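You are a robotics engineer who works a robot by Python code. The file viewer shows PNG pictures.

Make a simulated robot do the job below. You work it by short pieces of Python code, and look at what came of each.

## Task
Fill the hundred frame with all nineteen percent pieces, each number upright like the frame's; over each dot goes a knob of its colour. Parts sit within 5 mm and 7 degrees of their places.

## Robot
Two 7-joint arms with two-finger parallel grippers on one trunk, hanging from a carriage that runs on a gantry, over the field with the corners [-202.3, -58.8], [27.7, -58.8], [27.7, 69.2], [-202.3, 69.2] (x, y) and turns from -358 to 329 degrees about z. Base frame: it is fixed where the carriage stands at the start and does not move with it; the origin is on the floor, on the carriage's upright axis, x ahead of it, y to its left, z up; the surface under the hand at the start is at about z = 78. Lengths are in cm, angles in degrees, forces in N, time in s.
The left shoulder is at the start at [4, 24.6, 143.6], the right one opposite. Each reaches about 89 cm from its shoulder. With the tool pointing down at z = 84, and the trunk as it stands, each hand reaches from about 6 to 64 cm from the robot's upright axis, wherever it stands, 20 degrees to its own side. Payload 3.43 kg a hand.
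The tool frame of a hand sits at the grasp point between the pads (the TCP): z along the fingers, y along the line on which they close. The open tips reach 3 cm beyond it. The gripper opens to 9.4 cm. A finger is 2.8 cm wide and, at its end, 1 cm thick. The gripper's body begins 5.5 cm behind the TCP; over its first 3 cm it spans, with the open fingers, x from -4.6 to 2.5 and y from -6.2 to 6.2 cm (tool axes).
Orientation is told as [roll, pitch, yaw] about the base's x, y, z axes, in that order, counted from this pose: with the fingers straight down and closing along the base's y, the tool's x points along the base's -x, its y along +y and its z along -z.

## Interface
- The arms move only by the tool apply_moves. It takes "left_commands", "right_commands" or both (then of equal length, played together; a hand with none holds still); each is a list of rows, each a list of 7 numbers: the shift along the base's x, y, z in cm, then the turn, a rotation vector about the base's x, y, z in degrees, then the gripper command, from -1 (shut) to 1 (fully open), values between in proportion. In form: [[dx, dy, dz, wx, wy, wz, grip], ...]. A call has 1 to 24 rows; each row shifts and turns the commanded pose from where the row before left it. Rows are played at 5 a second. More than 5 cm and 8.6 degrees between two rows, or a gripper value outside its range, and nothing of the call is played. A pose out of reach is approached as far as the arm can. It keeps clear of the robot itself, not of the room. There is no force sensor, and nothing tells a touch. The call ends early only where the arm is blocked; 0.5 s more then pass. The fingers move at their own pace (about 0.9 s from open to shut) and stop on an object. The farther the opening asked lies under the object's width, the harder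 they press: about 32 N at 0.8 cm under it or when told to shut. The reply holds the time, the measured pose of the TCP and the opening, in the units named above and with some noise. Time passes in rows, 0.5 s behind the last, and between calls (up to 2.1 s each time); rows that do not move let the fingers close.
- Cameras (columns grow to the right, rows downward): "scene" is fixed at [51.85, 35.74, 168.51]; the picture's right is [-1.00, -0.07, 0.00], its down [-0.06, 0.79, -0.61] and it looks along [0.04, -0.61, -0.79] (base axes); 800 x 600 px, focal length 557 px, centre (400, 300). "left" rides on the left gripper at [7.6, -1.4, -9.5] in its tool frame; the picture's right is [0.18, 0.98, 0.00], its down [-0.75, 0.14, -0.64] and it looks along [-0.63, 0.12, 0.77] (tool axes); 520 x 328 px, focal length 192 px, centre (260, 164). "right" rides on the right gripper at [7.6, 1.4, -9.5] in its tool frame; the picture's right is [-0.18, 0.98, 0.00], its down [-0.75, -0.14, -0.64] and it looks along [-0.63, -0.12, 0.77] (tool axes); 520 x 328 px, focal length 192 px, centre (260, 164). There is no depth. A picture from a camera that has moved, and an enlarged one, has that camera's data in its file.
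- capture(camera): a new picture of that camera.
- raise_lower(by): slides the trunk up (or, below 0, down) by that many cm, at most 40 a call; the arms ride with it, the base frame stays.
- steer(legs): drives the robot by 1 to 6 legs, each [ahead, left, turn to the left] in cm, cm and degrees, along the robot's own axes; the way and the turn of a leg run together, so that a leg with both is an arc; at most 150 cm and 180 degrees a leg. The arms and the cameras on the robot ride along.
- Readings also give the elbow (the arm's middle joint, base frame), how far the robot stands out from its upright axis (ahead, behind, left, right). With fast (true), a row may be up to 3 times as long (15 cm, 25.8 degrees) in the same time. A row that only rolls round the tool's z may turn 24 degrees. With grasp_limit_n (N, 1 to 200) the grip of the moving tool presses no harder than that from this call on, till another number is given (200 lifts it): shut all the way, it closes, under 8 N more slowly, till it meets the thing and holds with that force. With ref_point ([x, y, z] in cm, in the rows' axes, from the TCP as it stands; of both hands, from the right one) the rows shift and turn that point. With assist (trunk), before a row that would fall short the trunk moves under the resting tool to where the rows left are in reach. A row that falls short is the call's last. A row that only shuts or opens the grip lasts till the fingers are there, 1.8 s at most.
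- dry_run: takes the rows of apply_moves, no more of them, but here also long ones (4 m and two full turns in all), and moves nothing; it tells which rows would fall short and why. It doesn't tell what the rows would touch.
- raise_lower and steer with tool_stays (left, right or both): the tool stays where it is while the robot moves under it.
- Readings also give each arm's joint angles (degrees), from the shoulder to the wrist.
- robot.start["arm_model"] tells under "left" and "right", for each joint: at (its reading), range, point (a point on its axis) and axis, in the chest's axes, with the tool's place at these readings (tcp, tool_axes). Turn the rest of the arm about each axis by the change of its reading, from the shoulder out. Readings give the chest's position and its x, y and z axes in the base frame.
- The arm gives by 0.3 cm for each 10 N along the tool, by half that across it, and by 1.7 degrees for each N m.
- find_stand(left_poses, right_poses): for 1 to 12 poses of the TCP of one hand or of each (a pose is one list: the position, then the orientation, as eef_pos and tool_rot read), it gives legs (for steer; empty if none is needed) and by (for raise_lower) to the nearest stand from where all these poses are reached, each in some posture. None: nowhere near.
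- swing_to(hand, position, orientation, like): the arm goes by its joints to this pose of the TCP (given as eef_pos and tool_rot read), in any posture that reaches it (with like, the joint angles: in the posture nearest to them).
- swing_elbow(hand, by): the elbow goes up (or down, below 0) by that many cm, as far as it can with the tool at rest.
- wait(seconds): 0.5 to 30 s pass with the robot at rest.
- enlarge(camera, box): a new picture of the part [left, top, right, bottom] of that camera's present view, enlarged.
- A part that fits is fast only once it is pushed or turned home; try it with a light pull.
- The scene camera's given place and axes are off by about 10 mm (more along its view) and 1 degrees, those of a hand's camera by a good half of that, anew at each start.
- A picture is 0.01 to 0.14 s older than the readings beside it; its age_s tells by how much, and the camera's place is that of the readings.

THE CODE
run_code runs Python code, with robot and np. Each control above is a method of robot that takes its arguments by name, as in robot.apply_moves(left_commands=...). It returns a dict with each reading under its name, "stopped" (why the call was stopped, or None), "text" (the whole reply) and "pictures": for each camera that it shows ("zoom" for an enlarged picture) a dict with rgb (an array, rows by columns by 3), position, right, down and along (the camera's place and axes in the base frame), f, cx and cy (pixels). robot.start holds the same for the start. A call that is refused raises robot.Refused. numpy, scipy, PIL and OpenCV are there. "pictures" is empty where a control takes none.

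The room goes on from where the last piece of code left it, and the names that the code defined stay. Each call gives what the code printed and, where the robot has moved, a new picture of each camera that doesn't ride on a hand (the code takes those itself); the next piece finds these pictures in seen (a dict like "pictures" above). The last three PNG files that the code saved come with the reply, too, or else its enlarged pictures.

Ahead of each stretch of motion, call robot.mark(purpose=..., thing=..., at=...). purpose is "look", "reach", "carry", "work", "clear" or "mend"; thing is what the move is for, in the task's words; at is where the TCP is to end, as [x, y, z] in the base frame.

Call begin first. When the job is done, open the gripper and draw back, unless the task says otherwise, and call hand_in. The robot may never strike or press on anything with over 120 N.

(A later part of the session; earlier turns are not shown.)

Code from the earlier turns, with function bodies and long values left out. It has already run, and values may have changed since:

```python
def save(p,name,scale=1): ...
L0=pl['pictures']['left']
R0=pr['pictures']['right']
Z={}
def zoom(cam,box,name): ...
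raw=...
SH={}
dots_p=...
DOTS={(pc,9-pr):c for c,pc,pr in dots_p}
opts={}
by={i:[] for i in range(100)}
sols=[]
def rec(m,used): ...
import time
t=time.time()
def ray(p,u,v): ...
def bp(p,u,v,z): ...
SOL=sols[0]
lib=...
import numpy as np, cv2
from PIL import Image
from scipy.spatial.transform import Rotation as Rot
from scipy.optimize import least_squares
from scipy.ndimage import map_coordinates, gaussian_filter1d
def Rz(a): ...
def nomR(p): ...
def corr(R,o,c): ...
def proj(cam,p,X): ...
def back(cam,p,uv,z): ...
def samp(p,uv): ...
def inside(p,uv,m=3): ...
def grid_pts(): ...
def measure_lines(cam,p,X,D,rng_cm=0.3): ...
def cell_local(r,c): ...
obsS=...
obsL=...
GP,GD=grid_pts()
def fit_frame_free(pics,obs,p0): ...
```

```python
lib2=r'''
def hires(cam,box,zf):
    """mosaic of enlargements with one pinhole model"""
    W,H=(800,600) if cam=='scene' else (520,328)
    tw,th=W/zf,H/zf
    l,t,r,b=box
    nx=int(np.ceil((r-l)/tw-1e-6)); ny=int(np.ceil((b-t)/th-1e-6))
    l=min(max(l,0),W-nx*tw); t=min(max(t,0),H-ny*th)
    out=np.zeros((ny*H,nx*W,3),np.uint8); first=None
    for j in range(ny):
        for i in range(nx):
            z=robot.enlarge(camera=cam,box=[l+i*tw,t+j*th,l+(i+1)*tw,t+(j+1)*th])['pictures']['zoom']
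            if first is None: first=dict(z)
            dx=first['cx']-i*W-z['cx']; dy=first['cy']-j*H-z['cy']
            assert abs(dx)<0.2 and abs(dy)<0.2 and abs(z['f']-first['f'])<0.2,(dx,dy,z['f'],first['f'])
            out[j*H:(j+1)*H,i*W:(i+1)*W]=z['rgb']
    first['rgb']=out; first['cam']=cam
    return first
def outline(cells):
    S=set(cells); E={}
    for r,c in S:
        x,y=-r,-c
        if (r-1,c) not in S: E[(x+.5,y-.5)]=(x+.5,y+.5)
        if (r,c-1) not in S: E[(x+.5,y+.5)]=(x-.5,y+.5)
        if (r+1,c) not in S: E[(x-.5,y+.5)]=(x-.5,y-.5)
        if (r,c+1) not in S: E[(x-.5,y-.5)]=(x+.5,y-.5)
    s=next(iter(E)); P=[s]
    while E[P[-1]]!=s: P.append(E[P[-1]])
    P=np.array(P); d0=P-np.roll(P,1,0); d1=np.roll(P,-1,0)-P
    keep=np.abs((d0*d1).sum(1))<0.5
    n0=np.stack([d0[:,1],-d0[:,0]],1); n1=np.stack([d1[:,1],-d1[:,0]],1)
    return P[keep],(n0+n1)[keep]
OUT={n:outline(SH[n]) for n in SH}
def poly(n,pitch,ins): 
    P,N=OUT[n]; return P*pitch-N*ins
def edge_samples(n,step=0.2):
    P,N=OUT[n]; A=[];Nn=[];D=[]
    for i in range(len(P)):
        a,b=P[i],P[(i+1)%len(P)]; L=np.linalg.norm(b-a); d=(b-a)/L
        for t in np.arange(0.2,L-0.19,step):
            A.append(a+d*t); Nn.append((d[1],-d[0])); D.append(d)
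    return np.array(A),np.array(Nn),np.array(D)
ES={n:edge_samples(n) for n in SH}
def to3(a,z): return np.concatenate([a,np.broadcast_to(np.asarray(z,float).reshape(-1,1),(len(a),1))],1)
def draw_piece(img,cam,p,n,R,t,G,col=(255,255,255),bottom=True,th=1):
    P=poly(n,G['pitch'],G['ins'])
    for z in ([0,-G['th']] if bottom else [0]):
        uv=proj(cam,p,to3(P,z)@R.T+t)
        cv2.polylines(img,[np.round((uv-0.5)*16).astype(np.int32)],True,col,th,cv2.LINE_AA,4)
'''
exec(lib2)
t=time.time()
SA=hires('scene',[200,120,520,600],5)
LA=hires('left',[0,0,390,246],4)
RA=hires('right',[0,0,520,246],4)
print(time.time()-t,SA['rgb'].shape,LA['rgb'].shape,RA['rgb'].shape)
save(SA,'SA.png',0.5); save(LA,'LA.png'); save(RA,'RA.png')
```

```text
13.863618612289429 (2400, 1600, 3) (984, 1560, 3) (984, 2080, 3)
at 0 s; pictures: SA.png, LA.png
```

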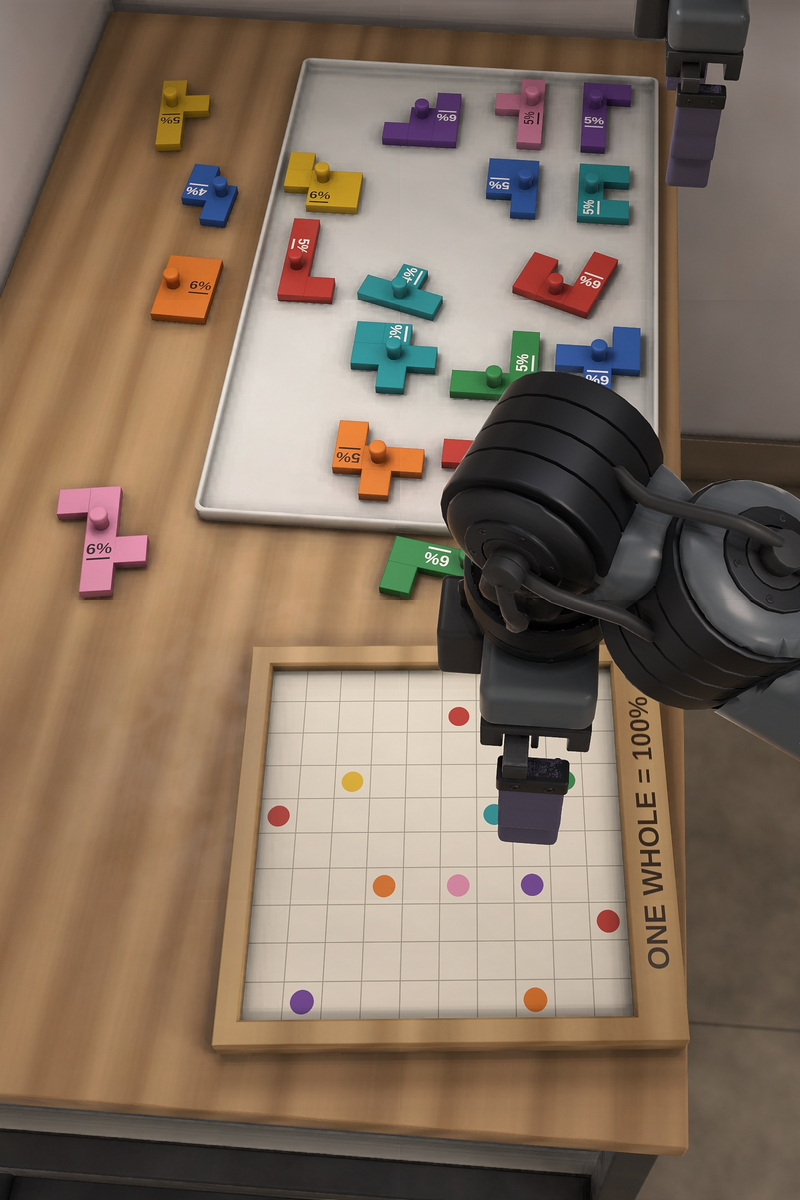

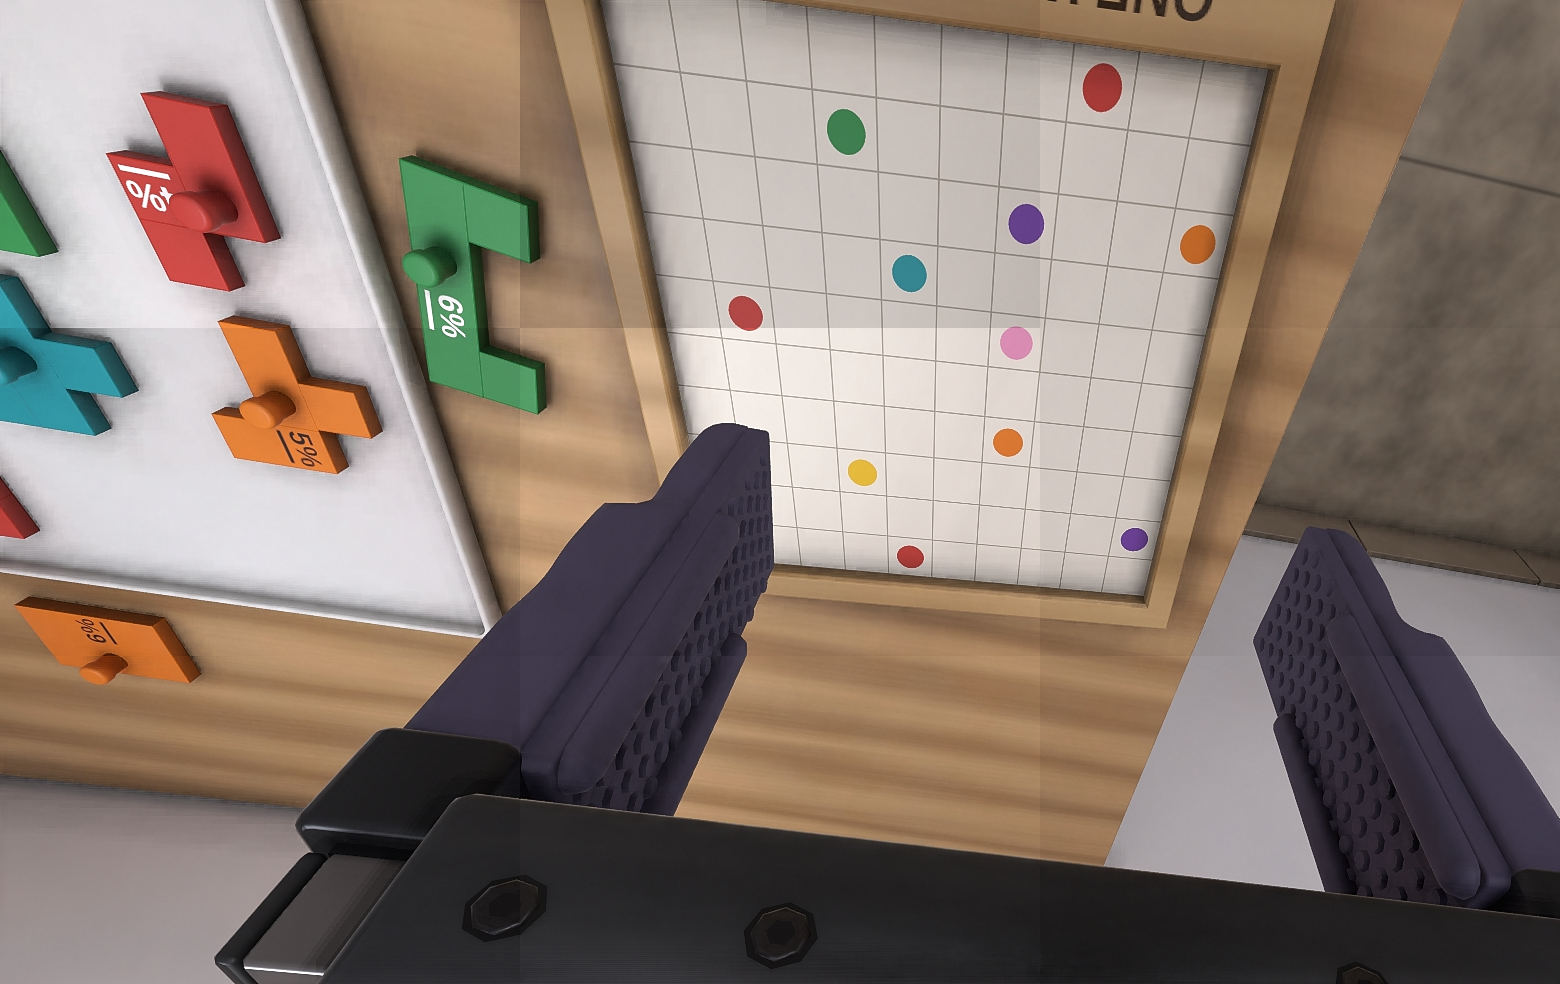

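```python
lib3=r'''
def equalize(p):
    W,H=(800,600) if p['cam']=='scene' else (520,328)
    im=p['rgb'].astype(np.float32); ny,nx=im.shape[0]//H,im.shape[1]//W
    if nx*ny==1: return p
    A=[];b=[]
    for j in range(ny):
        for i in range(nx):
            if i+1<nx:
                a=im[j*H:(j+1)*H,(i+1)*W-2].mean(1)+1; c=im[j*H:(j+1)*H,(i+1)*W+1].mean(1)+1
                r=np.zeros(nx*ny); r[j*nx+i]=1; r[j*nx+i+1]=-1; A.append(r); b.append(np.median(np.log(c/a)))
            if j+1<ny:
                a=im[(j+1)*H-2,i*W:(i+1)*W].mean(1)+1; c=im[(j+1)*H+1,i*W:(i+1)*W].mean(1)+1
                r=np.zeros(nx*ny); r[j*nx+i]=1; r[(j+1)*nx+i]=-1; A.append(r); b.append(np.median(np.log(c/a)))
    A.append(np.ones(nx*ny)); b.append(0)
    g=np.exp(np.linalg.lstsq(np.array(A),np.array(b),rcond=None)[0])
    for j in range(ny):
        for i in range(nx): im[j*H:(j+1)*H,i*W:(i+1)*W]*=g[j*nx+i]
    p['rgb']=np.clip(im,0,255).astype(np.uint8); p.pop('f32',None); return p
def samp(p,uv):
    if 'f32' not in p: p['f32']=np.ascontiguousarray(p['rgb']).astype(np.float32)
    m=uv.astype(np.float32)-0.5
    return cv2.remap(p['f32'],m[...,0],m[...,1],cv2.INTER_LINEAR,borderMode=cv2.BORDER_REPLICATE)
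HUE={'red':0,'orange':25,'yellow':46,'green':132,'teal':184,'blue':220,'purple':272,'pink':332}
SMIN={'red':.55,'orange':.62,'yellow':.62,'green':.42,'teal':.5,'blue':.5,'purple':.48,'pink':.25}
def iscol(rgb,col):
    sh=rgb.shape[:-1]
    hsv=cv2.cvtColor((np.asarray(rgb,np.float32)/255).reshape(-1,1,3),cv2.COLOR_RGB2HSV).reshape(sh+(3,))
    dh=np.abs((hsv[...,0]-HUE[col]+180)%360-180)
    return (dh<{'orange':9,'yellow':9,'red':11,'pink':14}.get(col,18))&(hsv[...,1]>SMIN[col])&(hsv[...,2]>0.15)
def in_poly(P,Q):
    x,y=Q[:,0][:,None],Q[:,1][:,None]; a=P[None]; b=np.roll(P,-1,0)[None]
    c=((a[...,1]>y)!=(b[...,1]>y))&(x<(b[...,0]-a[...,0])*(y-a[...,1])/(b[...,1]-a[...,1]+1e-12)+a[...,0])
    return c.sum(1)%2==1
def piece_pts(n,idx,bot,G):
    A,N,D=ES[n]
    return to3(A[idx]*G['pitch']-N[idx]*G['ins'],-G['th']*bot)
def measure_piece(cam,p,n,R,t,G,rng=0.25,use_bottom=True,use_front=True,occl=None):
    """edge points of a piece whose top face has pose R,t (origin: knob's axis)"""
    A,N,D=ES[n]; col=raw[n][0]
    oc=(cam[1]-t)@R
    a=A*G['pitch']-N*G['ins']; fr=((oc[:2]-a)*N).sum(1)
    idx=np.arange(len(A)); bot=np.zeros(len(A))
    side=fr/(oc[2]+G['th'])*G['th']        # seen width of the side face, in the top plane
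    good=(side<=0.01)|((side>0.12)&use_front)
    idx=idx[good]; bot=bot[good]
    if use_bottom:
        ib=np.where(side>0.12)[0]; idx=np.concatenate([idx,ib]); bot=np.concatenate([bot,np.ones(len(ib))])
    Xl=piece_pts(n,idx,bot,G); vis=np.ones(len(idx),bool)
    P=poly(n,G['pitch'],G['ins']-0.12)
    for f in (0.5,0.75,1.0):
        q=Xl+(oc-Xl)*((f*G['th'])/(oc[2]-Xl[:,2]))[:,None]
        if f==1.0: vis&=~((bot>0)&in_poly(poly(n,G['pitch'],G['ins']),q[:,:2]))
    for h in np.linspace(0,G['kh'],6):
        q=Xl+(oc-Xl)*((h-Xl[:,2])/(oc[2]-Xl[:,2]))[:,None]
        vis&=np.linalg.norm(q[:,:2],axis=1)>G['kr']+0.25
    idx,bot,Xl=idx[vis],bot[vis],Xl[vis]
    X=Xl@R.T+t; Dw=to3(D[idx],0)@R.T; Nw=to3(N[idx],0)@R.T
    uv=proj(cam,p,X); tt=proj(cam,p,X+0.01*Dw)-uv; tt/=np.linalg.norm(tt,axis=1)[:,None]
    nn=np.stack([-tt[:,1],tt[:,0]],1); sc=((proj(cam,p,X+0.01*Nw)-uv)*nn).sum(1)/0.01
    nn*=np.sign(sc)[:,None]; sc=np.abs(sc)
    if len(idx)==0: return dict(n=n,idx=idx,bot=bot,uv=uv,nn=nn,sc=sc)
    m=16; s=np.arange(-int(rng/0.01)-m,int(rng/0.01)+m+1)*0.01
    prof=0
    for a_ in np.linspace(-0.2,0.2,5):
        prof=prof+samp(p,proj(cam,p,X+a_*Dw)[:,None,:]+nn[:,None,:]*(sc[:,None]*s[None,:])[...,None])
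    prof/=5
    sg=max(1.5,0.5/np.median(sc)/0.01)
    g=np.linalg.norm(gaussian_filter1d(prof,sg,axis=1,order=1,mode='nearest'),axis=2)*sg*2.5
    ic=iscol(prof,col); sh=min(m-1,int(max(5,2.2*sg)))
    inn=np.roll(ic,sh,1); out=np.roll(ic,-sh,1)
    isfront=((side[idx]>0.12)&(bot==0))[:,None]
    valid=inn&np.where(isfront,out,~out)
    # the outer side must not be the robot (dark)
    outv=np.roll(prof.max(2),-sh,1)
    if occl=='dark': valid&=outv>95
    pk=(g>=np.roll(g,1,1))&(g>np.roll(g,-1,1))&valid&(g>8)
    pk[:,:m]=False; pk[:,-m:]=False
    score=np.where(pk,g*np.exp(-0.5*(s/(rng*0.8))**2),0)
    k=score.argmax(1); i=np.arange(len(k)); ok=score[i,k]>0; k=np.clip(k,1,len(s)-2)
    a_,b_,c_=g[i,k-1],g[i,k],g[i,k+1]; off=np.clip(0.5*(a_-c_)/(a_-2*b_+c_-1e-9),-1,1)
    d=(s[k]+off*0.01)*sc
    ok&=inside(p,uv,6)&(((X-cam[1])@cam[0])[:,2]>1)
    return dict(n=n,idx=idx[ok],bot=bot[ok],uv=(uv+nn*d[:,None])[ok],nn=nn[ok],sc=sc[ok])
def piece_res(cam,p,m,R,t,G):
    X=piece_pts(m['n'],m['idx'],m['bot'],G)@R.T+t
    return ((proj(cam,p,X)-m['uv'])*m['nn']).sum(1)
def coarse(cam,p,n,x,y,yaw,z,G,dxy=1.0,dyaw=28):
    """search the pose that covers most of the piece's colour"""
    res=0.1; h=10; gx=np.arange(-h,h,res)
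    XX,YY=np.meshgrid(gx+x,gx+y,indexing='ij')
    uv=proj(cam,p,np.stack([XX,YY,np.full_like(XX,z-G['th']/2)],-1))
    M=iscol(samp(p,uv),raw[n][0]).astype(np.float32)*inside(p,uv,1)
    best=(-1,)
    for a in np.arange(yaw-dyaw,yaw+dyaw+.1,2):
        P=poly(n,G['pitch'],G['ins'])@Rz(a)[:2,:2].T
        k=int(dxy/res); T=np.zeros((len(gx)-2*k,)*2,np.float32)
        cv2.fillPoly(T,[np.round(((P+h)/res-k)[:,::-1]*16).astype(np.int32)],1,8,4)
        C=cv2.matchTemplate(M.astype(np.float32),T,cv2.TM_CCORR)/T.sum()
        C=cv2.GaussianBlur(C,(0,0),1.5)
        i,j=np.unravel_index(C.argmax(),C.shape)
        if C[i,j]>best[0]: best=(C[i,j],x+(i-k)*res,y+(j-k)*res,a)
    return best
def fit_piece(cam,p,n,pose,z,G,rngs=(0.4,0.25,0.12),**kw):
    x=np.array(pose,float)
    for rng in rngs:
        m=measure_piece(cam,p,n,Rz(x[2]),np.array([x[0],x[1],z]),G,rng,**kw)
        if len(m['idx'])<8: return x,m,9
        r=least_squares(lambda v:piece_res(cam,p,m,Rz(v[2]),np.array([v[0],v[1],z]),G)/m['sc'],x,loss='cauchy',f_scale=0.03); x=r.x
    return x,m,np.median(np.abs(r.fun))
'''
exec(lib3)
for p in (SA,LA,RA): equalize(p)
G=dict(pitch=2.5,ins=0.06,th=1.0,kh=2.0,kr=0.75)
# scene camera aligned to the left camera's view of the frame (first guess)
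xs=np.array([58.654,-1.744,76.071,-0.54,-0.876,4.912]); FR=np.array([56.34,-0.37,78.25,4.5])
Rs=Rot.from_rotvec(np.radians(xs[3:])).as_matrix(); T=Rz(FR[3])@Rs.T
camS=(T@nomR(SA),T@(np.array(SA['position'])-xs[:3])+FR[:3])
print(camS[1], np.degrees(Rot.from_matrix(nomR(SA).T@camS[0]).as_rotvec()))
kb=dict(p6=('za',174,155),k5=('za',440,124),p5=('za',590,132),b5=('za',422,324),t5=('za',582,335),r6=('zd',553,186),y5=('zb',175,97),b4=('zb',292,313),y6=('zb',538,278),r5=('zb',473,487),o6=('zg',178,263),t4=('zd',182,197),t6=('zd',167,342),g5=('zd',406,410),b6=('zd',657,348),o5=('ze',311,231),k6=('zf',243,300),g6=('ze',515,490))
ONTAB={'y5','b4','o6','k6','g6'}
PP={}
img=SA['rgb'].copy()
for n in raw:
    if n=='r4':
        cam=(nomR(LA),np.array(LA['position'])); p=LA; q=back(cam,p,(220,207),79)
    else:
        cam=camS; p=SA; q=back(cam,Z[kb[n][0]],kb[n][1:],79)
    b=coarse(cam,p,n,q[0],q[1],{'U':-90,'D':90,'L':0,'R':180}[raw[n][2]],79,G)
    x,m,e=fit_piece(cam,p,n,b[1:],79,G)
    PP[n]=x; print(n,np.round(b,2),np.round(x,2),len(m['idx']),round(e,3))
    draw_piece(img,camS,SA,n,Rz(x[2]),np.array([x[0],x[1],79]),G)
Image.fromarray(img[100:1250,80:1400]).save('ov.png')
```

```text
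[ 51.25215473  36.34008162 171.1090175 ] [-0.56776512  0.93110605 -0.19712954]
y5 [  0.95  90.44 -74.78  98.  ] [ 90.31 -74.58  97.11] 49 0.011
b4 [  0.87  82.98 -61.94  84.  ] [ 82.9  -61.89  85.  ] 31 0.007
o6 [  0.99  85.13 -49.74 -94.  ] [ 85.08 -49.65 -92.32] 49 0.023
k6 [  0.91  85.5  -23.72 -82.  ] [ 85.44 -24.04 -81.56] 30 0.007
g6 [  0.45  56.2  -22.07  80.  ] [ 56.25 -21.81  79.71] 22 0.007
p6 [  0.87  64.94 -74.77  92.  ] [ 64.9  -74.8   90.08] 33 0.019
k5 [  0.95  53.96 -77.81   0.  ] [ 53.93 -77.77  -0.31] 37 0.026
p5 [  0.83  47.57 -78.02 -90.  ] [ 47.54 -78.   -90.55] 24 0.01
b5 [  0.88  54.06 -65.4   90.  ] [ 54.   -65.27  89.63] 33 0.009
t5 [  0.87  47.6  -65.48  -2.  ] [ 47.6  -65.46  -0.22] 24 0.009
y6 [  0.96  73.6  -64.87 -88.  ] [ 73.52 -64.66 -89.77] 53 0.021
r5 [  0.9   74.43 -53.02 178.  ] [ 74.32 -52.91 179.66] 60 0.011
t4 [  0.9   64.65 -50.12 -18.  ] [ 64.51 -50.03 -17.19] 33 0.007
r6 [  0.92  50.63 -51.69  68.  ] [ 50.57 -51.63  68.36] 77 0.019
t6 [  0.92  64.22 -42.81  -2.  ] [ 64.23 -42.82  -0.28] 41 0.011
g5 [  0.69  55.54 -40.67  -2.  ] [ 55.36 -40.3   -0.09] 36 0.016
b6 [  0.69  46.43 -44.3   88.  ] [ 46.46 -43.97  89.64] 31 0.009
o5 [  0.96  64.31 -31.69  88.  ] [ 64.27 -31.58  89.78] 52 0.012
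r4 [  0.92  55.31 -30.1   -2.  ] [ 55.15 -30.13   0.62] 51 0.035
at 0 s; pictures: ov.png
```

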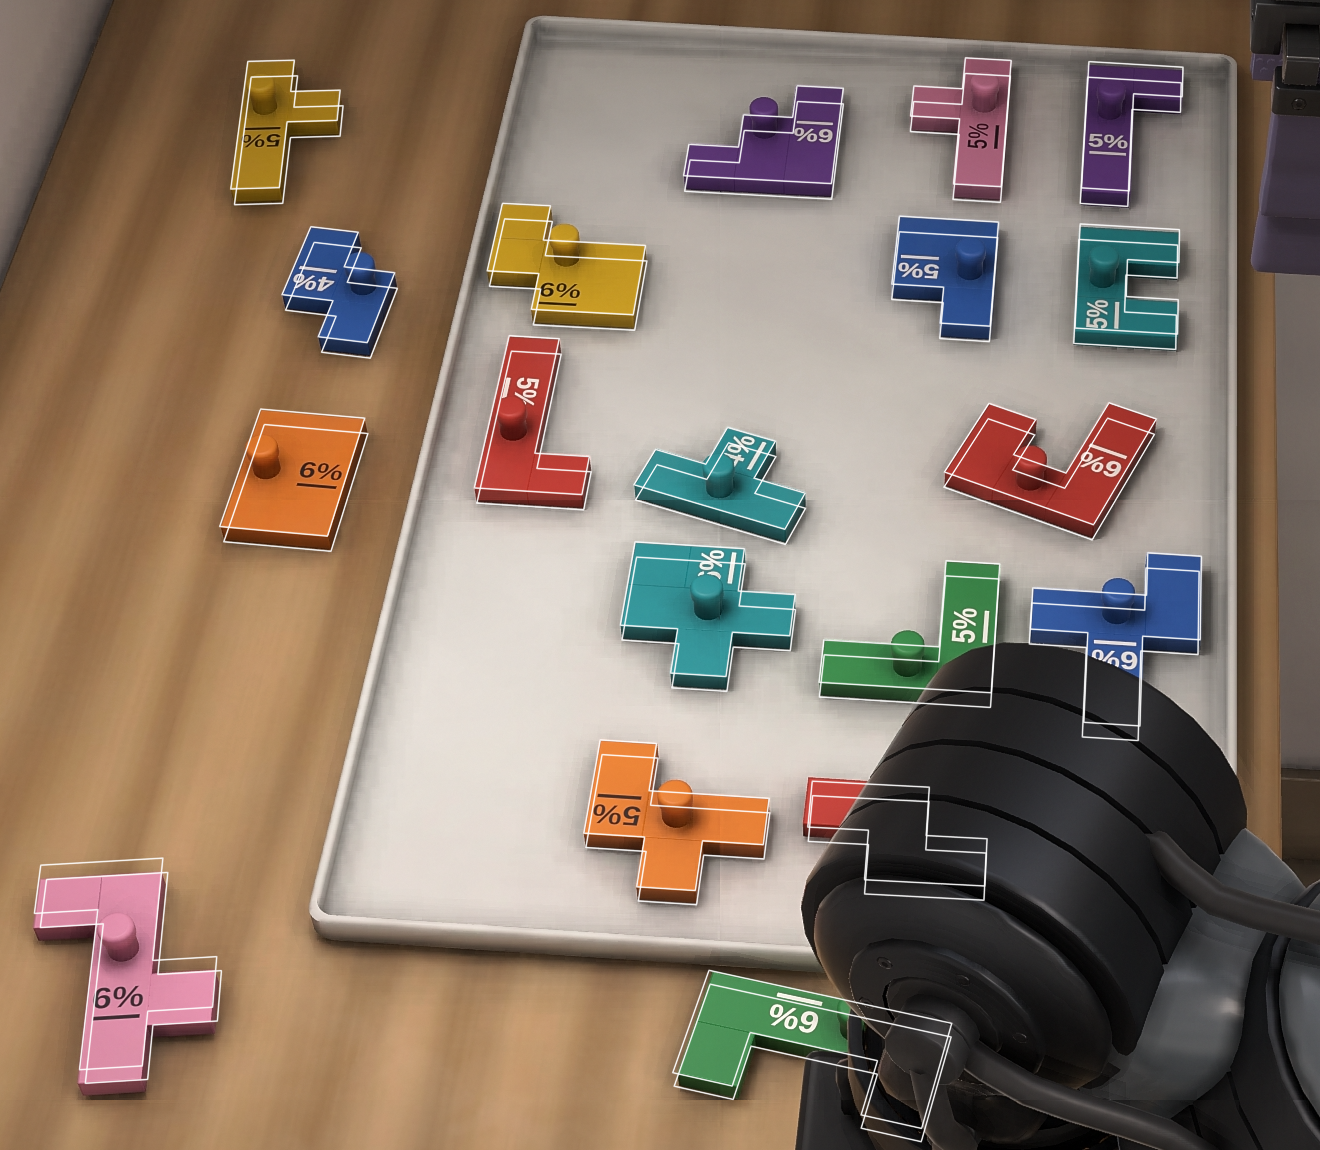

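```python
lib4=r'''
from scipy.sparse import lil_matrix
SHOTS=[]
PAR={}; PRI={}
def addpar(k,v,mu=None,sig=None):
    PAR[k]=np.array(v,float).ravel()
    if sig is not None: PRI[k]=(np.array(v if mu is None else mu,float).ravel(),np.broadcast_to(np.array(sig,float),PAR[k].shape).copy())
def getG(P=None):
    P=P or PAR; g=P['G']; return dict(pitch=g[0],ins=g[1],th=g[2],kh=KH,kr=KR)
def shot_cam(s,P=None):
    P=P or PAR; p=s['p']; R,o=s['R'],s['o']
    if p['cam']!='scene':
        e=P[s['e']]; tcp=o+R@TCP_IN_CAM[p['cam']]
        Q=Rot.from_rotvec(np.radians(e[3:])).as_matrix(); R=Q@R; o=tcp+Q@(o-tcp)+e[:3]
    return corr(R,o,P[p['cam']])
def cam_of(p):
    return corr(nomR(p),np.array(p['position'],float),PAR[p['cam']])
def zsrc(n,P=None):
    P=P or PAR; return P['zs'][0 if n in ONTAB else 1]+P['G'][2]
def state_pose(key,P=None):
    P=P or PAR; x=P[key]; n=key[1]
    z=zsrc(n,P) if key[0]=='src' else P['FR'][2]+P['G'][2]
    return Rz(x[2]),np.array([x[0],x[1],z])
def frame_X(L,P=None):
    P=P or PAR; F=P['FR']; return (np.asarray(L)*P['G'][0])@Rz(F[3]).T+F[:3]
def new_shot(p,e=None,sig=(0.04,0.04,0.04,0.08,0.08,0.08)):
    s=dict(p=p,R=nomR(p),o=np.array(p['position'],float),grid=None,pcs={})
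    if p['cam']!='scene':
        s['e']=e or ('e',len(SHOTS))
        if s['e'] not in PAR: addpar(s['e'],np.zeros(6),sig=sig)
    SHOTS.append(s); return s
def meas_shot(s,keys,grid=True,rng=0.2,covered=(),minpts=10):
    cam=shot_cam(s); p=s['p']; G=getG()
    if grid:
        ok,uv,n=measure_lines(cam,p,frame_X(GP),GD@Rz(PAR['FR'][3]).T,rng)
        for nm in covered:
            r,c=SOL[nm]
            for a,b in SH[nm]: ok&=np.abs(GP[:,:2]-cell_local(r+a,c+b)[:2]).max(1)>1.0
        s['grid']=(np.where(ok)[0],uv[ok],n[ok]) if ok.sum()>10 else None
    for k in keys:
        R,t=state_pose(k)
        m=measure_piece(cam,p,k[1],R,t,G,rng,use_bottom=(k[0]=='src'))
        if len(m['idx'])>=minpts: s['pcs'][k]=m
        else: s['pcs'].pop(k,None)
def blocks():
    B=[]
    for s in SHOTS:
        base=[s['p']['cam']]+([s['e']] if 'e' in s else [])
        if s['grid'] is not None:
            def f(P,s=s):
                i,uv,n=s['grid']; return ((proj(shot_cam(s,P),s['p'],frame_X(GP[i],P))-uv)*n).sum(1)/0.4
            B.append((f,base+['FR','G'],True,('grid',s)))
        for k,m in s['pcs'].items():
            def f(P,s=s,k=k,m=m):
                R,t=state_pose(k,P); return piece_res(shot_cam(s,P),s['p'],m,R,t,getG(P))/np.hypot(0.7,0.012*m['sc'])
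            B.append((f,base+['G',k,'zs' if k[0]=='src' else 'FR'],True,(k,s)))
    for k,(mu,sg) in PRI.items():
        B.append((lambda P,k=k,mu=mu,sg=sg:(P[k]-mu)/sg,[k],False,('prior',k)))
    return B+EXTRA
EXTRA=[]
def solve(iters=4,free=None,show=True):
    B=blocks(); keys=[k for k in PAR if free is None or k in free]
    off={}; N=0
    for k in keys: off[k]=N; N+=len(PAR[k])
    for it in range(iters):
        H=np.eye(N)*1e-6; g=np.zeros(N)
        for f,ks,rob,tag in B:
            ks=[k for k in ks if k in off]
            if not ks: continue
            r=f(PAR); J=[]; ix=[]
            for k in ks:
                for j in range(len(PAR[k])):
                    o=PAR[k][j]; PAR[k][j]=o+1e-4; J.append((f(PAR)-r)/1e-4); PAR[k][j]=o; ix.append(off[k]+j)
            J=np.array(J).T; w=1/(1+(r/1.5)**2) if rob else np.ones_like(r)
            H[np.ix_(ix,ix)]+=J.T@(J*w[:,None]); g[ix]+=J.T@(w*r)
        d=-np.linalg.solve(H,g)
        for k in keys: PAR[k]=PAR[k]+d[off[k]:off[k]+len(PAR[k])]
    C=np.linalg.inv(H); sd=np.sqrt(np.diag(C))
    global SD; SD={k:sd[off[k]:off[k]+len(PAR[k])] for k in keys}
    if show:
        for k in ['scene','left','right','FR','G','zs']:
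            if k in off: print(k,np.round(PAR[k],3),'+-',np.round(SD[k],3))
def report(shots=None):
    for i,s in enumerate(SHOTS):
        if shots is not None and not any(s is q for q in shots): continue
        o=[]
        for f,ks,rob,tag in blocks():
            if rob and tag[1] is s:
                r=f(PAR); o.append('%s:%d/%.1f'%(tag[0] if tag[0]=='grid' else tag[0][1],len(r),np.median(np.abs(r))))
        print(i,s['p']['cam'],np.round(PAR[s['e']],2) if 'e' in s else '',' '.join(o))
def overlay(s,keys=None,name='ov.png',box=None,scale=1):
    p=s['p']; img=p['rgb'].copy(); cam=shot_cam(s)
    for k in (keys or s['pcs']):
        R,t=state_pose(k); draw_piece(img,cam,p,k[1],R,t,getG(),bottom=False)
        if k in s['pcs']:
            for u in s['pcs'][k]['uv']: cv2.circle(img,(int(u[0]),int(u[1])),2,(0,0,0),-1)
    if box: img=img[box[1]:box[3],box[0]:box[2]]
    save(dict(rgb=img),name,scale)
'''
exec(lib4)
KH,KR=2.0,0.75
R0T=np.diag([-1.,1,-1])
MOUNT={}; TCP_IN_CAM={}
for h,sg in (('left',1),('right',-1)):
    p=L0 if h=='left' else R0
    rr=robot.start[h+'_tool_rot']; Rt=Rot.from_euler('xyz',rr,degrees=True).as_matrix()@R0T
    print(h,(np.array(p['position'])-robot.start[h+'_eef_pos'])@Rt, (Rt.T@nomR(p)).T)
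    MOUNT[h]=(Rt.T@nomR(p),np.array([7.6,-1.4*sg,-9.5])); TCP_IN_CAM[h]=-MOUNT[h][1]@MOUNT[h][0]
Rn=nomR(SA)
addpar('scene',np.r_[(camS[1]-np.array(SA['position']))@Rn,np.degrees(Rot.from_matrix(Rn.T@camS[0]).as_rotvec())],np.zeros(6),[1,1,2,1,1,1])
addpar('left',np.zeros(6),sig=[.4,.4,.6,.5,.5,.5]); addpar('right',np.zeros(6),sig=[.4,.4,.6,.5,.5,.5])
addpar('FR',FR); addpar('G',[2.5,0.06,1.0],sig=[0.1,0.1,0.5]); addpar('zs',[77.8,78.0],sig=[1,1])
PP['k6'][1]+=0.5
for n in raw: addpar(('src',n),PP[n],sig=[5,5,20])
SRC=[('src',n) for n in raw]
sS=new_shot(SA); sL=new_shot(LA); sR=new_shot(RA)
meas_shot(sS,[k for k in SRC if k[1]!='r4'],rng=0.3); meas_shot(sL,SRC,rng=0.4); solve(); report()
cam=shot_cam(sR)
for n in ['p5','k5','t5','r6','b6','g5','t4','t6','r5','g6']:
    x=PAR[('src',n)]; print(n,np.round(x,2),np.round(coarse(cam,RA,n,x[0],x[1],x[2],zsrc(n),getG(),1.5,2),2))
overlay(sR,SRC,'ovR.png',scale=0.7); overlay(sS,None,'ov.png',[80,100,1400,1250])
```

```text
left [ 7.57276354 -1.57678544 -9.61      ] [[ 1.81256349e-01  9.83435498e-01  8.70417984e-04]
 [-7.53930011e-01  1.39524536e-01 -6.41967633e-01]
 [-6.31455203e-01  1.15704475e-01  7.66731244e-01]]
right [ 7.74660375  1.41       -9.50649411] [[-1.84903359e-01  9.82756536e-01  5.82697438e-04]
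 [-7.52515484e-01 -1.41202638e-01 -6.43259094e-01]
 [-6.32084800e-01 -1.19379256e-01  7.65648352e-01]]
scene [ 0.44  -0.897 -1.098 -0.592  0.919 -0.214] +- [0.476 0.394 0.999 0.026 0.245 0.321]
left [ 0.041 -0.003  0.228 -0.298 -0.058 -0.086] +- [0.367 0.35  0.469 0.085 0.265 0.311]
right [0. 0. 0. 0. 0. 0.] +- [0.4 0.4 0.6 0.5 0.5 0.5]
FR [56.411 -0.275 78.889  4.522] +- [0.413 0.371 0.514 0.402]
G [2.45  0.037 0.856] +- [0.03  0.002 0.012]
zs [77.542 77.99 ] +- [0.523 0.521]
0 scene  grid:307/0.1 y5:46/0.1 b4:30/0.1 o6:49/0.2 k6:48/0.3 g6:30/0.1 p6:47/1.1 k5:39/0.3 p5:33/0.5 b5:33/0.2 t5:43/0.5 y6:52/0.1 r5:60/0.2 t4:46/0.7 r6:77/0.2 t6:50/0.3 g5:39/0.1 b6:34/0.1 o5:52/0.2
1 left [ 0.    0.   -0.   -0.   -0.01  0.  ] grid:344/0.1 o6:14/1.3 g6:38/0.3 t6:25/0.2 g5:12/0.7 o5:38/0.2 r4:54/0.2
2 right [0. 0. 0. 0. 0. 0.] 
p5 [ 47.79 -77.08 -90.52] [  0.9   48.09 -76.28 -90.52]
k5 [ 54.09 -77.04  -0.29] [  0.98  54.49 -76.44  -0.29]
t5 [ 47.83 -64.72  -0.12] [  0.92  48.13 -63.52  -0.12]
r6 [ 50.76 -51.24  68.36] [  0.9   51.06 -49.94  68.36]
b6 [ 46.7  -43.68  89.64] [  0.9   47.1  -42.18  89.64]
g5 [ 55.5  -40.05  -0.3 ] [  0.33  55.9  -38.55  -2.3 ]
t4 [ 64.54 -49.7  -17.18] [  0.88  64.94 -48.3  -19.18]
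t6 [ 64.28 -42.55  -0.29] [  0.92  64.98 -41.05  -0.29]
r5 [ 74.24 -52.47 179.72] [  0.91  74.94 -51.37 177.72]
g6 [ 56.29 -22.05  80.04] [  0.61  56.89 -20.55  82.04]
at 0 s; pictures: ovR.png, ov.png
```

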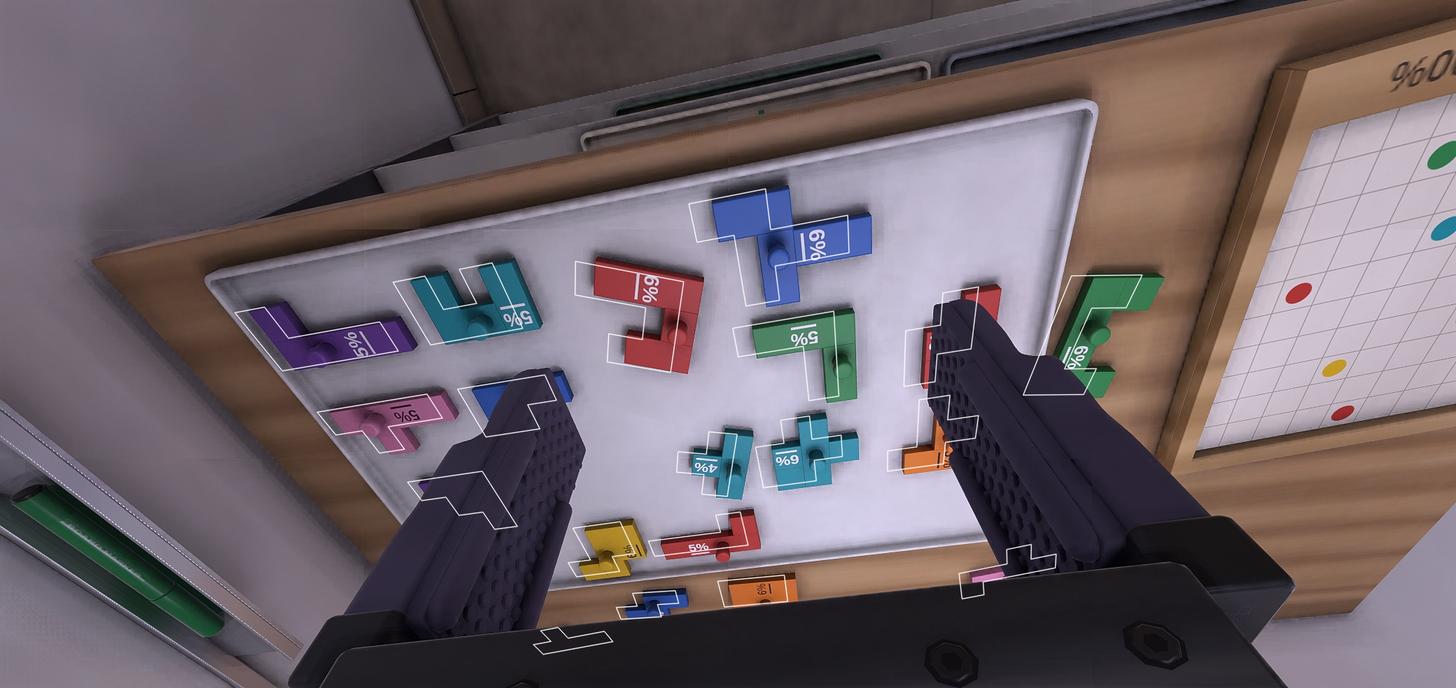

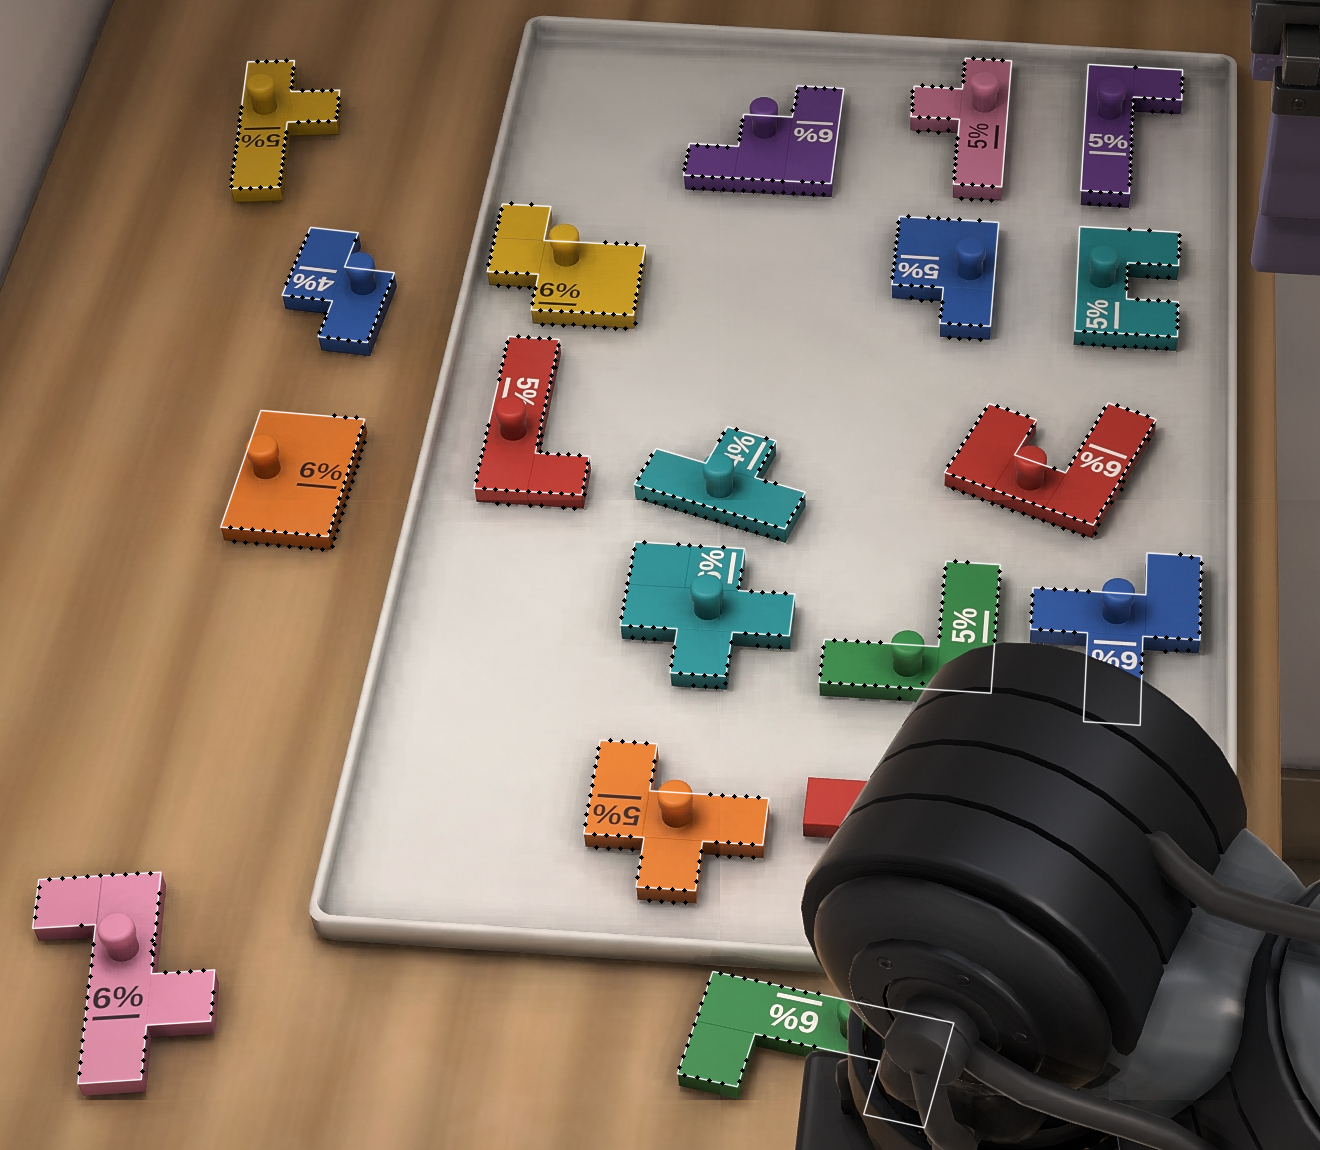

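```python
lib3=lib3.replace("valid=inn&np.where(isfront,out,~out)","""ch=prof/(prof.sum(2,keepdims=True)+1); cd=np.linalg.norm(np.roll(ch,sh,1)-np.roll(ch,-sh,1),axis=2)
    valid=inn&np.where(isfront,out&(cd<0.12),(cd>0.07)|(~out&(cd>0.035)))""")
lib3=lib3.replace("SMIN={'red':.55,'orange':.62,'yellow':.62,'green':.42,'teal':.5,'blue':.5,'purple':.48,'pink':.25}","SMIN={'red':.5,'orange':.62,'yellow':.62,'green':.35,'teal':.4,'blue':.4,'purple':.42,'pink':.25}")
exec(lib3)
cam=shot_cam(sR); G=getG()
tmp={}
for n in ['p5','k5','t5','r6','b6','g5','t4','t6','r5']:
    x=PAR[('src',n)]; b=coarse(cam,RA,n,x[0]+.4,x[1]+1.3,x[2],zsrc(n),G,1.2,2)
    xx,m,e=fit_piece(cam,RA,n,b[1:],zsrc(n),G); sR['pcs'][('src',n)]=m; print(n,np.round(xx-x,2),len(m['idx']),round(e,3))
solve(8)
for it in range(2):
    for s in SHOTS: meas_shot(s,SRC,rng=0.25 if it==0 else 0.15)
    solve(4,show=it==1)
report()
overlay(sR,SRC,'ovR.png',scale=0.7); overlay(sS,None,'ov.png',[80,100,1400,1250])
```

```text
p5 [ 0.15  1.03 -0.11] 68 0.021
k5 [ 0.28  0.88 -0.3 ] 57 0.019
t5 [ 0.22  1.22 -0.06] 63 0.027
r6 [ 0.29  1.32 -0.33] 73 0.017
b6 [ 0.29  1.42 -0.4 ] 77 0.018
g5 [ 0.4   1.45 -0.21] 52 0.014
t4 [ 0.52  1.32 -0.04] 27 0.008
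t6 [ 0.53  1.39 -0.34] 38 0.027
r5 [ 0.7   1.03 -0.02] 47 0.035
scene [ 0.417 -0.569 -0.216 -0.582  1.021 -0.088] +- [0.423 0.297 0.78  0.023 0.178 0.231]
left [ 0.298  0.096  0.303 -0.307 -0.159  0.033] +- [0.339 0.284 0.362 0.085 0.2   0.231]
right [-0.415 -0.04   0.377  0.316  0.077 -0.073] +- [0.34  0.283 0.374 0.09  0.201 0.232]
FR [5.6264e+01 8.0000e-03 7.9493e+01 4.3600e+00] +- [0.345 0.336 0.412 0.291]
G [2.41  0.036 0.855] +- [0.021 0.002 0.009]
zs [78.033 78.602] +- [0.421 0.416]
scene [ 0.387 -0.536 -0.214 -0.567  1.041 -0.087] +- [0.422 0.295 0.779 0.017 0.177 0.231]
left [ 0.301  0.077  0.315 -0.316 -0.17   0.038] +- [0.339 0.283 0.362 0.082 0.199 0.231]
right [-0.42  -0.021  0.363  0.364  0.083 -0.074] +- [0.34  0.282 0.374 0.081 0.198 0.232]
FR [5.6264e+01 5.0000e-03 7.9470e+01 4.3520e+00] +- [0.344 0.335 0.411 0.29 ]
G [2.41  0.035 0.878] +- [0.021 0.001 0.009]
zs [78.074 78.577] +- [0.419 0.416]
0 scene  grid:308/0.1 y5:45/0.1 b4:44/0.1 o6:30/0.2 k6:33/0.2 g6:27/0.1 p6:47/0.2 k5:37/0.2 p5:38/0.2 b5:37/0.2 t5:50/0.2 y6:53/0.2 r5:61/0.1 t4:56/0.1 r6:83/0.1 t6:46/0.1 g5:42/0.1 b6:38/0.1 o5:48/0.1 r4:12/0.1
1 left [ 0.    0.   -0.   -0.   -0.01 -0.01] grid:344/0.1 o6:51/0.3 g6:54/0.1 t6:38/0.1 g5:13/0.1 o5:40/0.1 r4:56/0.2 r5:10/0.3
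2 right [ 0.   -0.   -0.    0.    0.01  0.01] grid:185/0.1 p5:67/0.1 k5:49/0.2 t5:61/0.1 r6:74/0.1 b6:76/0.2 g5:37/0.2 t4:31/0.1 t6:49/0.1 r5:50/0.1 b4:27/0.2 o6:29/0.2 k6:18/0.1 g6:44/0.1 b5:29/0.1 y6:26/0.1 o5:11/0.2 r4:22/0.3
at 0 s; pictures: ovR.png, ov.png
```

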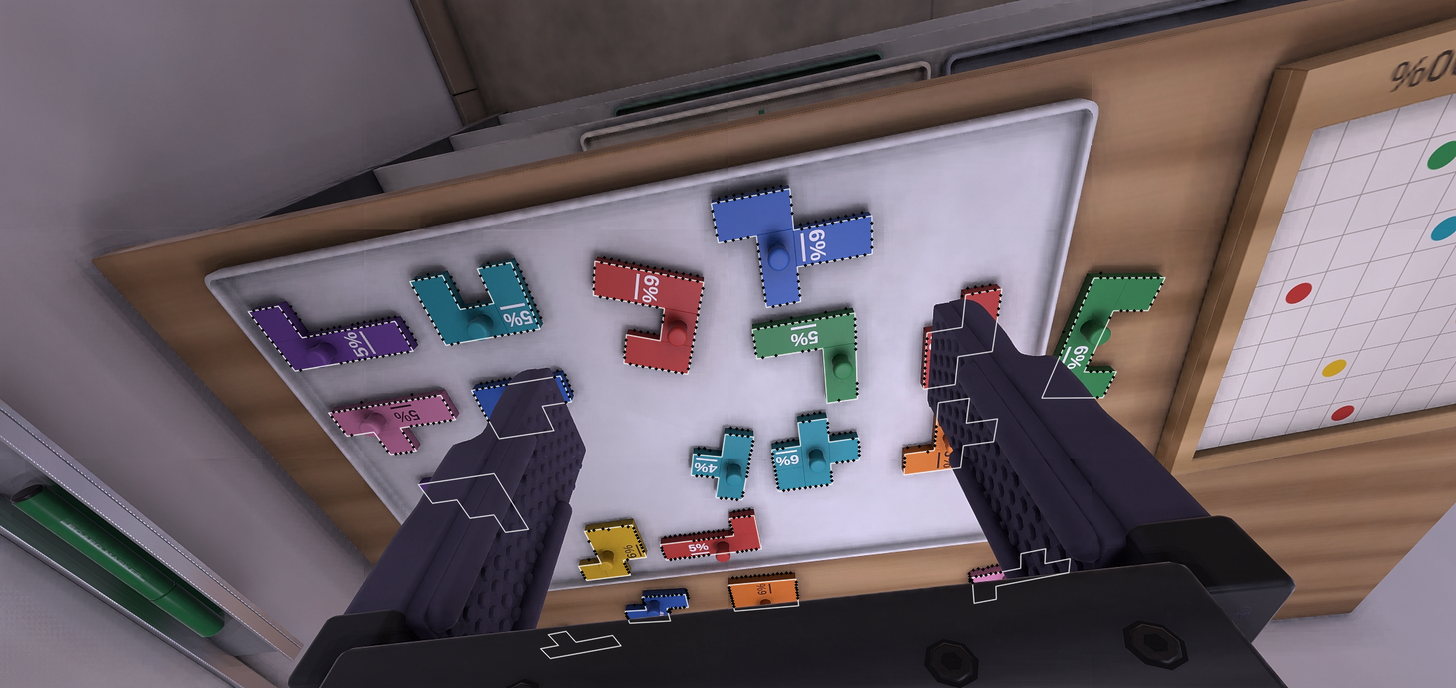

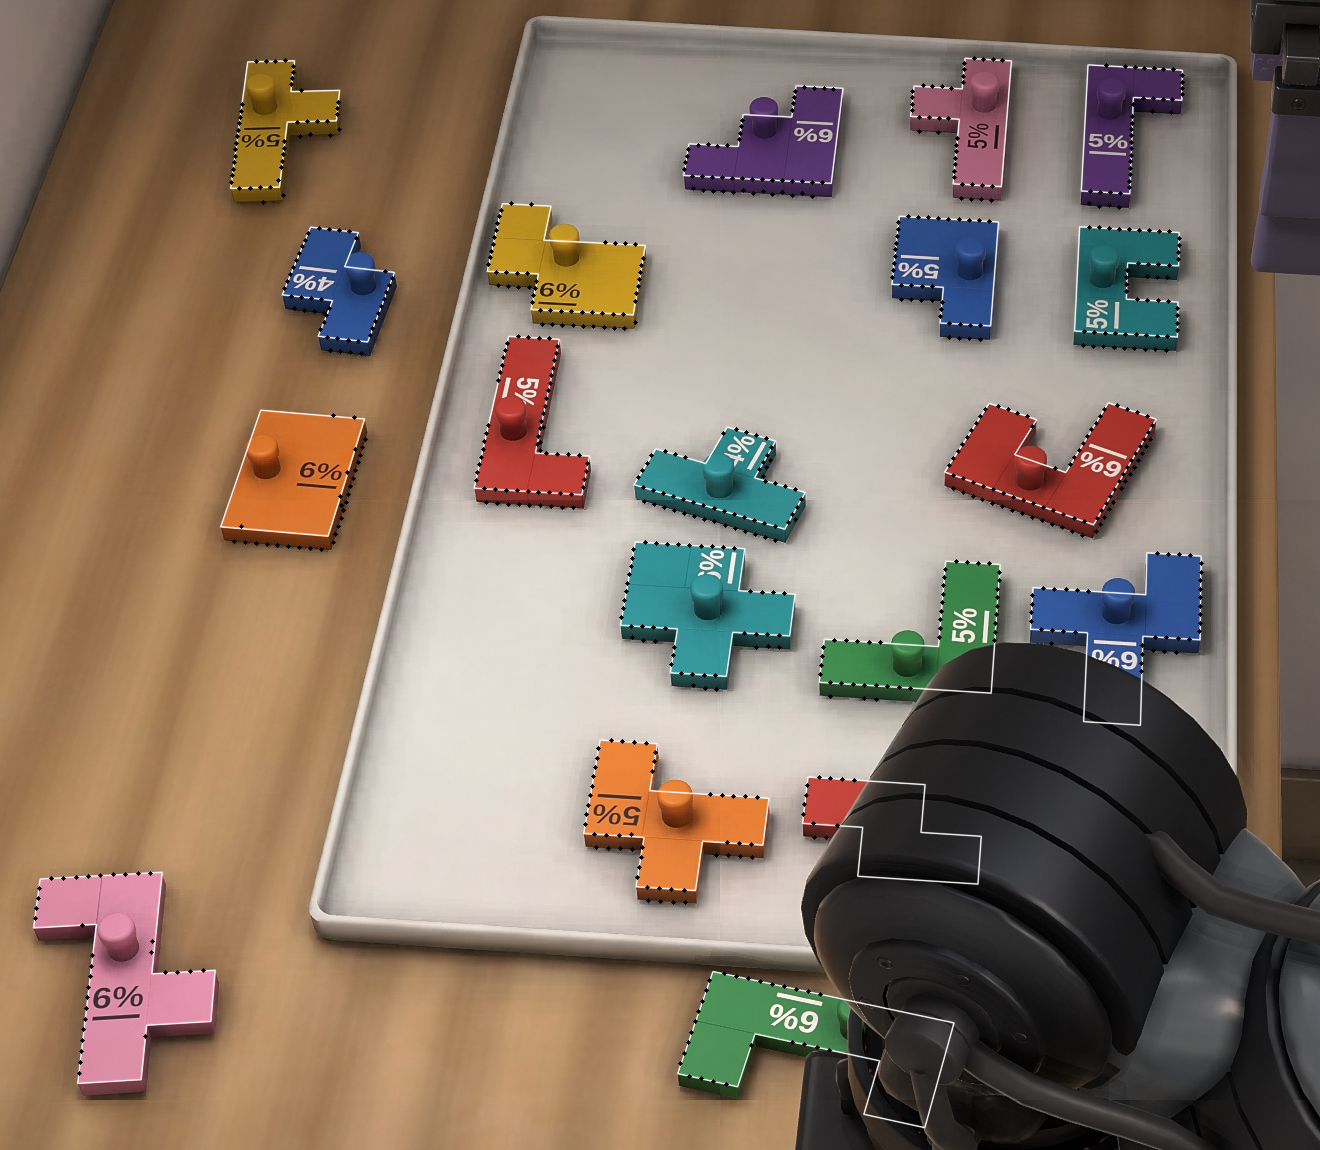

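```python
for n in raw: print(n,np.round(PAR[('src',n)],2),'->',np.round(frame_X(cell_local(*SOL[n])),2))
camS=shot_cam(sS)
# knob close-ups
def crop(s,X,half,scale):
    u=proj(shot_cam(s),s['p'],X).astype(int); im=s['p']['rgb'][max(u[1]-half,0):u[1]+half,max(u[0]-half,0):u[0]+half]
    return cv2.resize(im,None,fx=scale,fy=scale,interpolation=cv2.INTER_CUBIC),u-half
def knob_view(s,n,rings,half=60,scale=5):
    R,t=state_pose(('src',n)); im,o=crop(s,t+[0,0,1],half,scale); im=im.copy()
    for r,h in rings:
        a=np.linspace(0,2*np.pi,40); uv=(proj(shot_cam(s),s['p'],t+np.c_[r*np.cos(a),r*np.sin(a),np.full(40,h)])-o)*scale
        for u in uv: cv2.circle(im,(int(u[0]),int(u[1])),1,(255,255,255),-1)
    return im
rings=[(0.6,0),(0.7,1.5),(0.5,2.0)]
save(dict(rgb=np.hstack([knob_view(sS,'y5',rings),knob_view(sL,'o6',rings),knob_view(sL,'g6',rings)])),'kn.png')
zoom('scene',[340,0,700,200],'zw')
zoom('scene',[0,0,400,300],'zx')
```

```text
y5 [ 89.34 -73.11  96.93] -> [ 48.68 -11.45  79.47]
b4 [ 82.15 -60.71  85.06] -> [62.91 -7.95 79.47]
o6 [ 84.26 -48.7  -92.28] -> [49.43 10.36 79.47]
k6 [ 84.6  -23.05 -81.84] -> [53.12 -6.28 79.47]
g6 [ 56.07 -21.45  79.89] -> [57.74 -3.51 79.47]
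p6 [ 64.44 -72.69  89.97] -> [49.98  3.15 79.47]
k5 [ 53.76 -75.52  -0.51] -> [54.79  3.52 79.47]
p5 [ 47.55 -75.5  -90.48] -> [63.85 11.46 79.47]
b5 [ 53.86 -63.4   89.63] -> [47.76  0.57 79.47]
t5 [ 47.64 -63.35  -0.35] -> [67.72 -7.58 79.47]
y6 [ 72.84 -62.82 -89.83] -> [62.55 -3.14 79.47]
r5 [ 73.64 -51.39 179.57] -> [44.99  5.19 79.47]
t4 [ 64.12 -48.61 -17.29] -> [52.75 -1.47 79.47]
r6 [ 50.55 -50.12  68.19] -> [67.17 -0.37 79.47]
t6 [ 63.86 -41.58  -0.43] -> [64.22  6.65 79.47]
g5 [ 55.25 -39.11  -0.4 ] -> [48.13 -4.24 79.47]
b6 [ 46.58 -42.66  89.53] -> [56.83  8.51 79.47]
o5 [ 63.94 -30.64  89.59] -> [59.6   3.88 79.47]
r4 [ 55.32 -29.37  -0.39] -> [55.7  -8.5  79.47]
zw (600, 800, 3) {'position': array([ 51.85,  35.74, 168.51]), 'right': array([-0.9974, -0.0714,  0.    ]), 'down': array([-0.0566,  0.7901, -0.6103]), 'along': array([ 0.0436, -0.6088, -0.7922]), 'f': 1238.0, 'cx': 133.3, 'cy': 666.7, 'age_s': 0.04}
zx (600, 800, 3) {'position': array([ 51.85,  35.74, 168.51]), 'right': array([-0.9974, -0.0714,  0.    ]), 'down': array([-0.0566,  0.7901, -0.6103]), 'along': array([ 0.0436, -0.6088, -0.7922]), 'f': 1114.2, 'cx': 800.0, 'cy': 600.0, 'age_s': 0.04}
at 0 s; pictures: kn.png, zw.png, zx.png
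```

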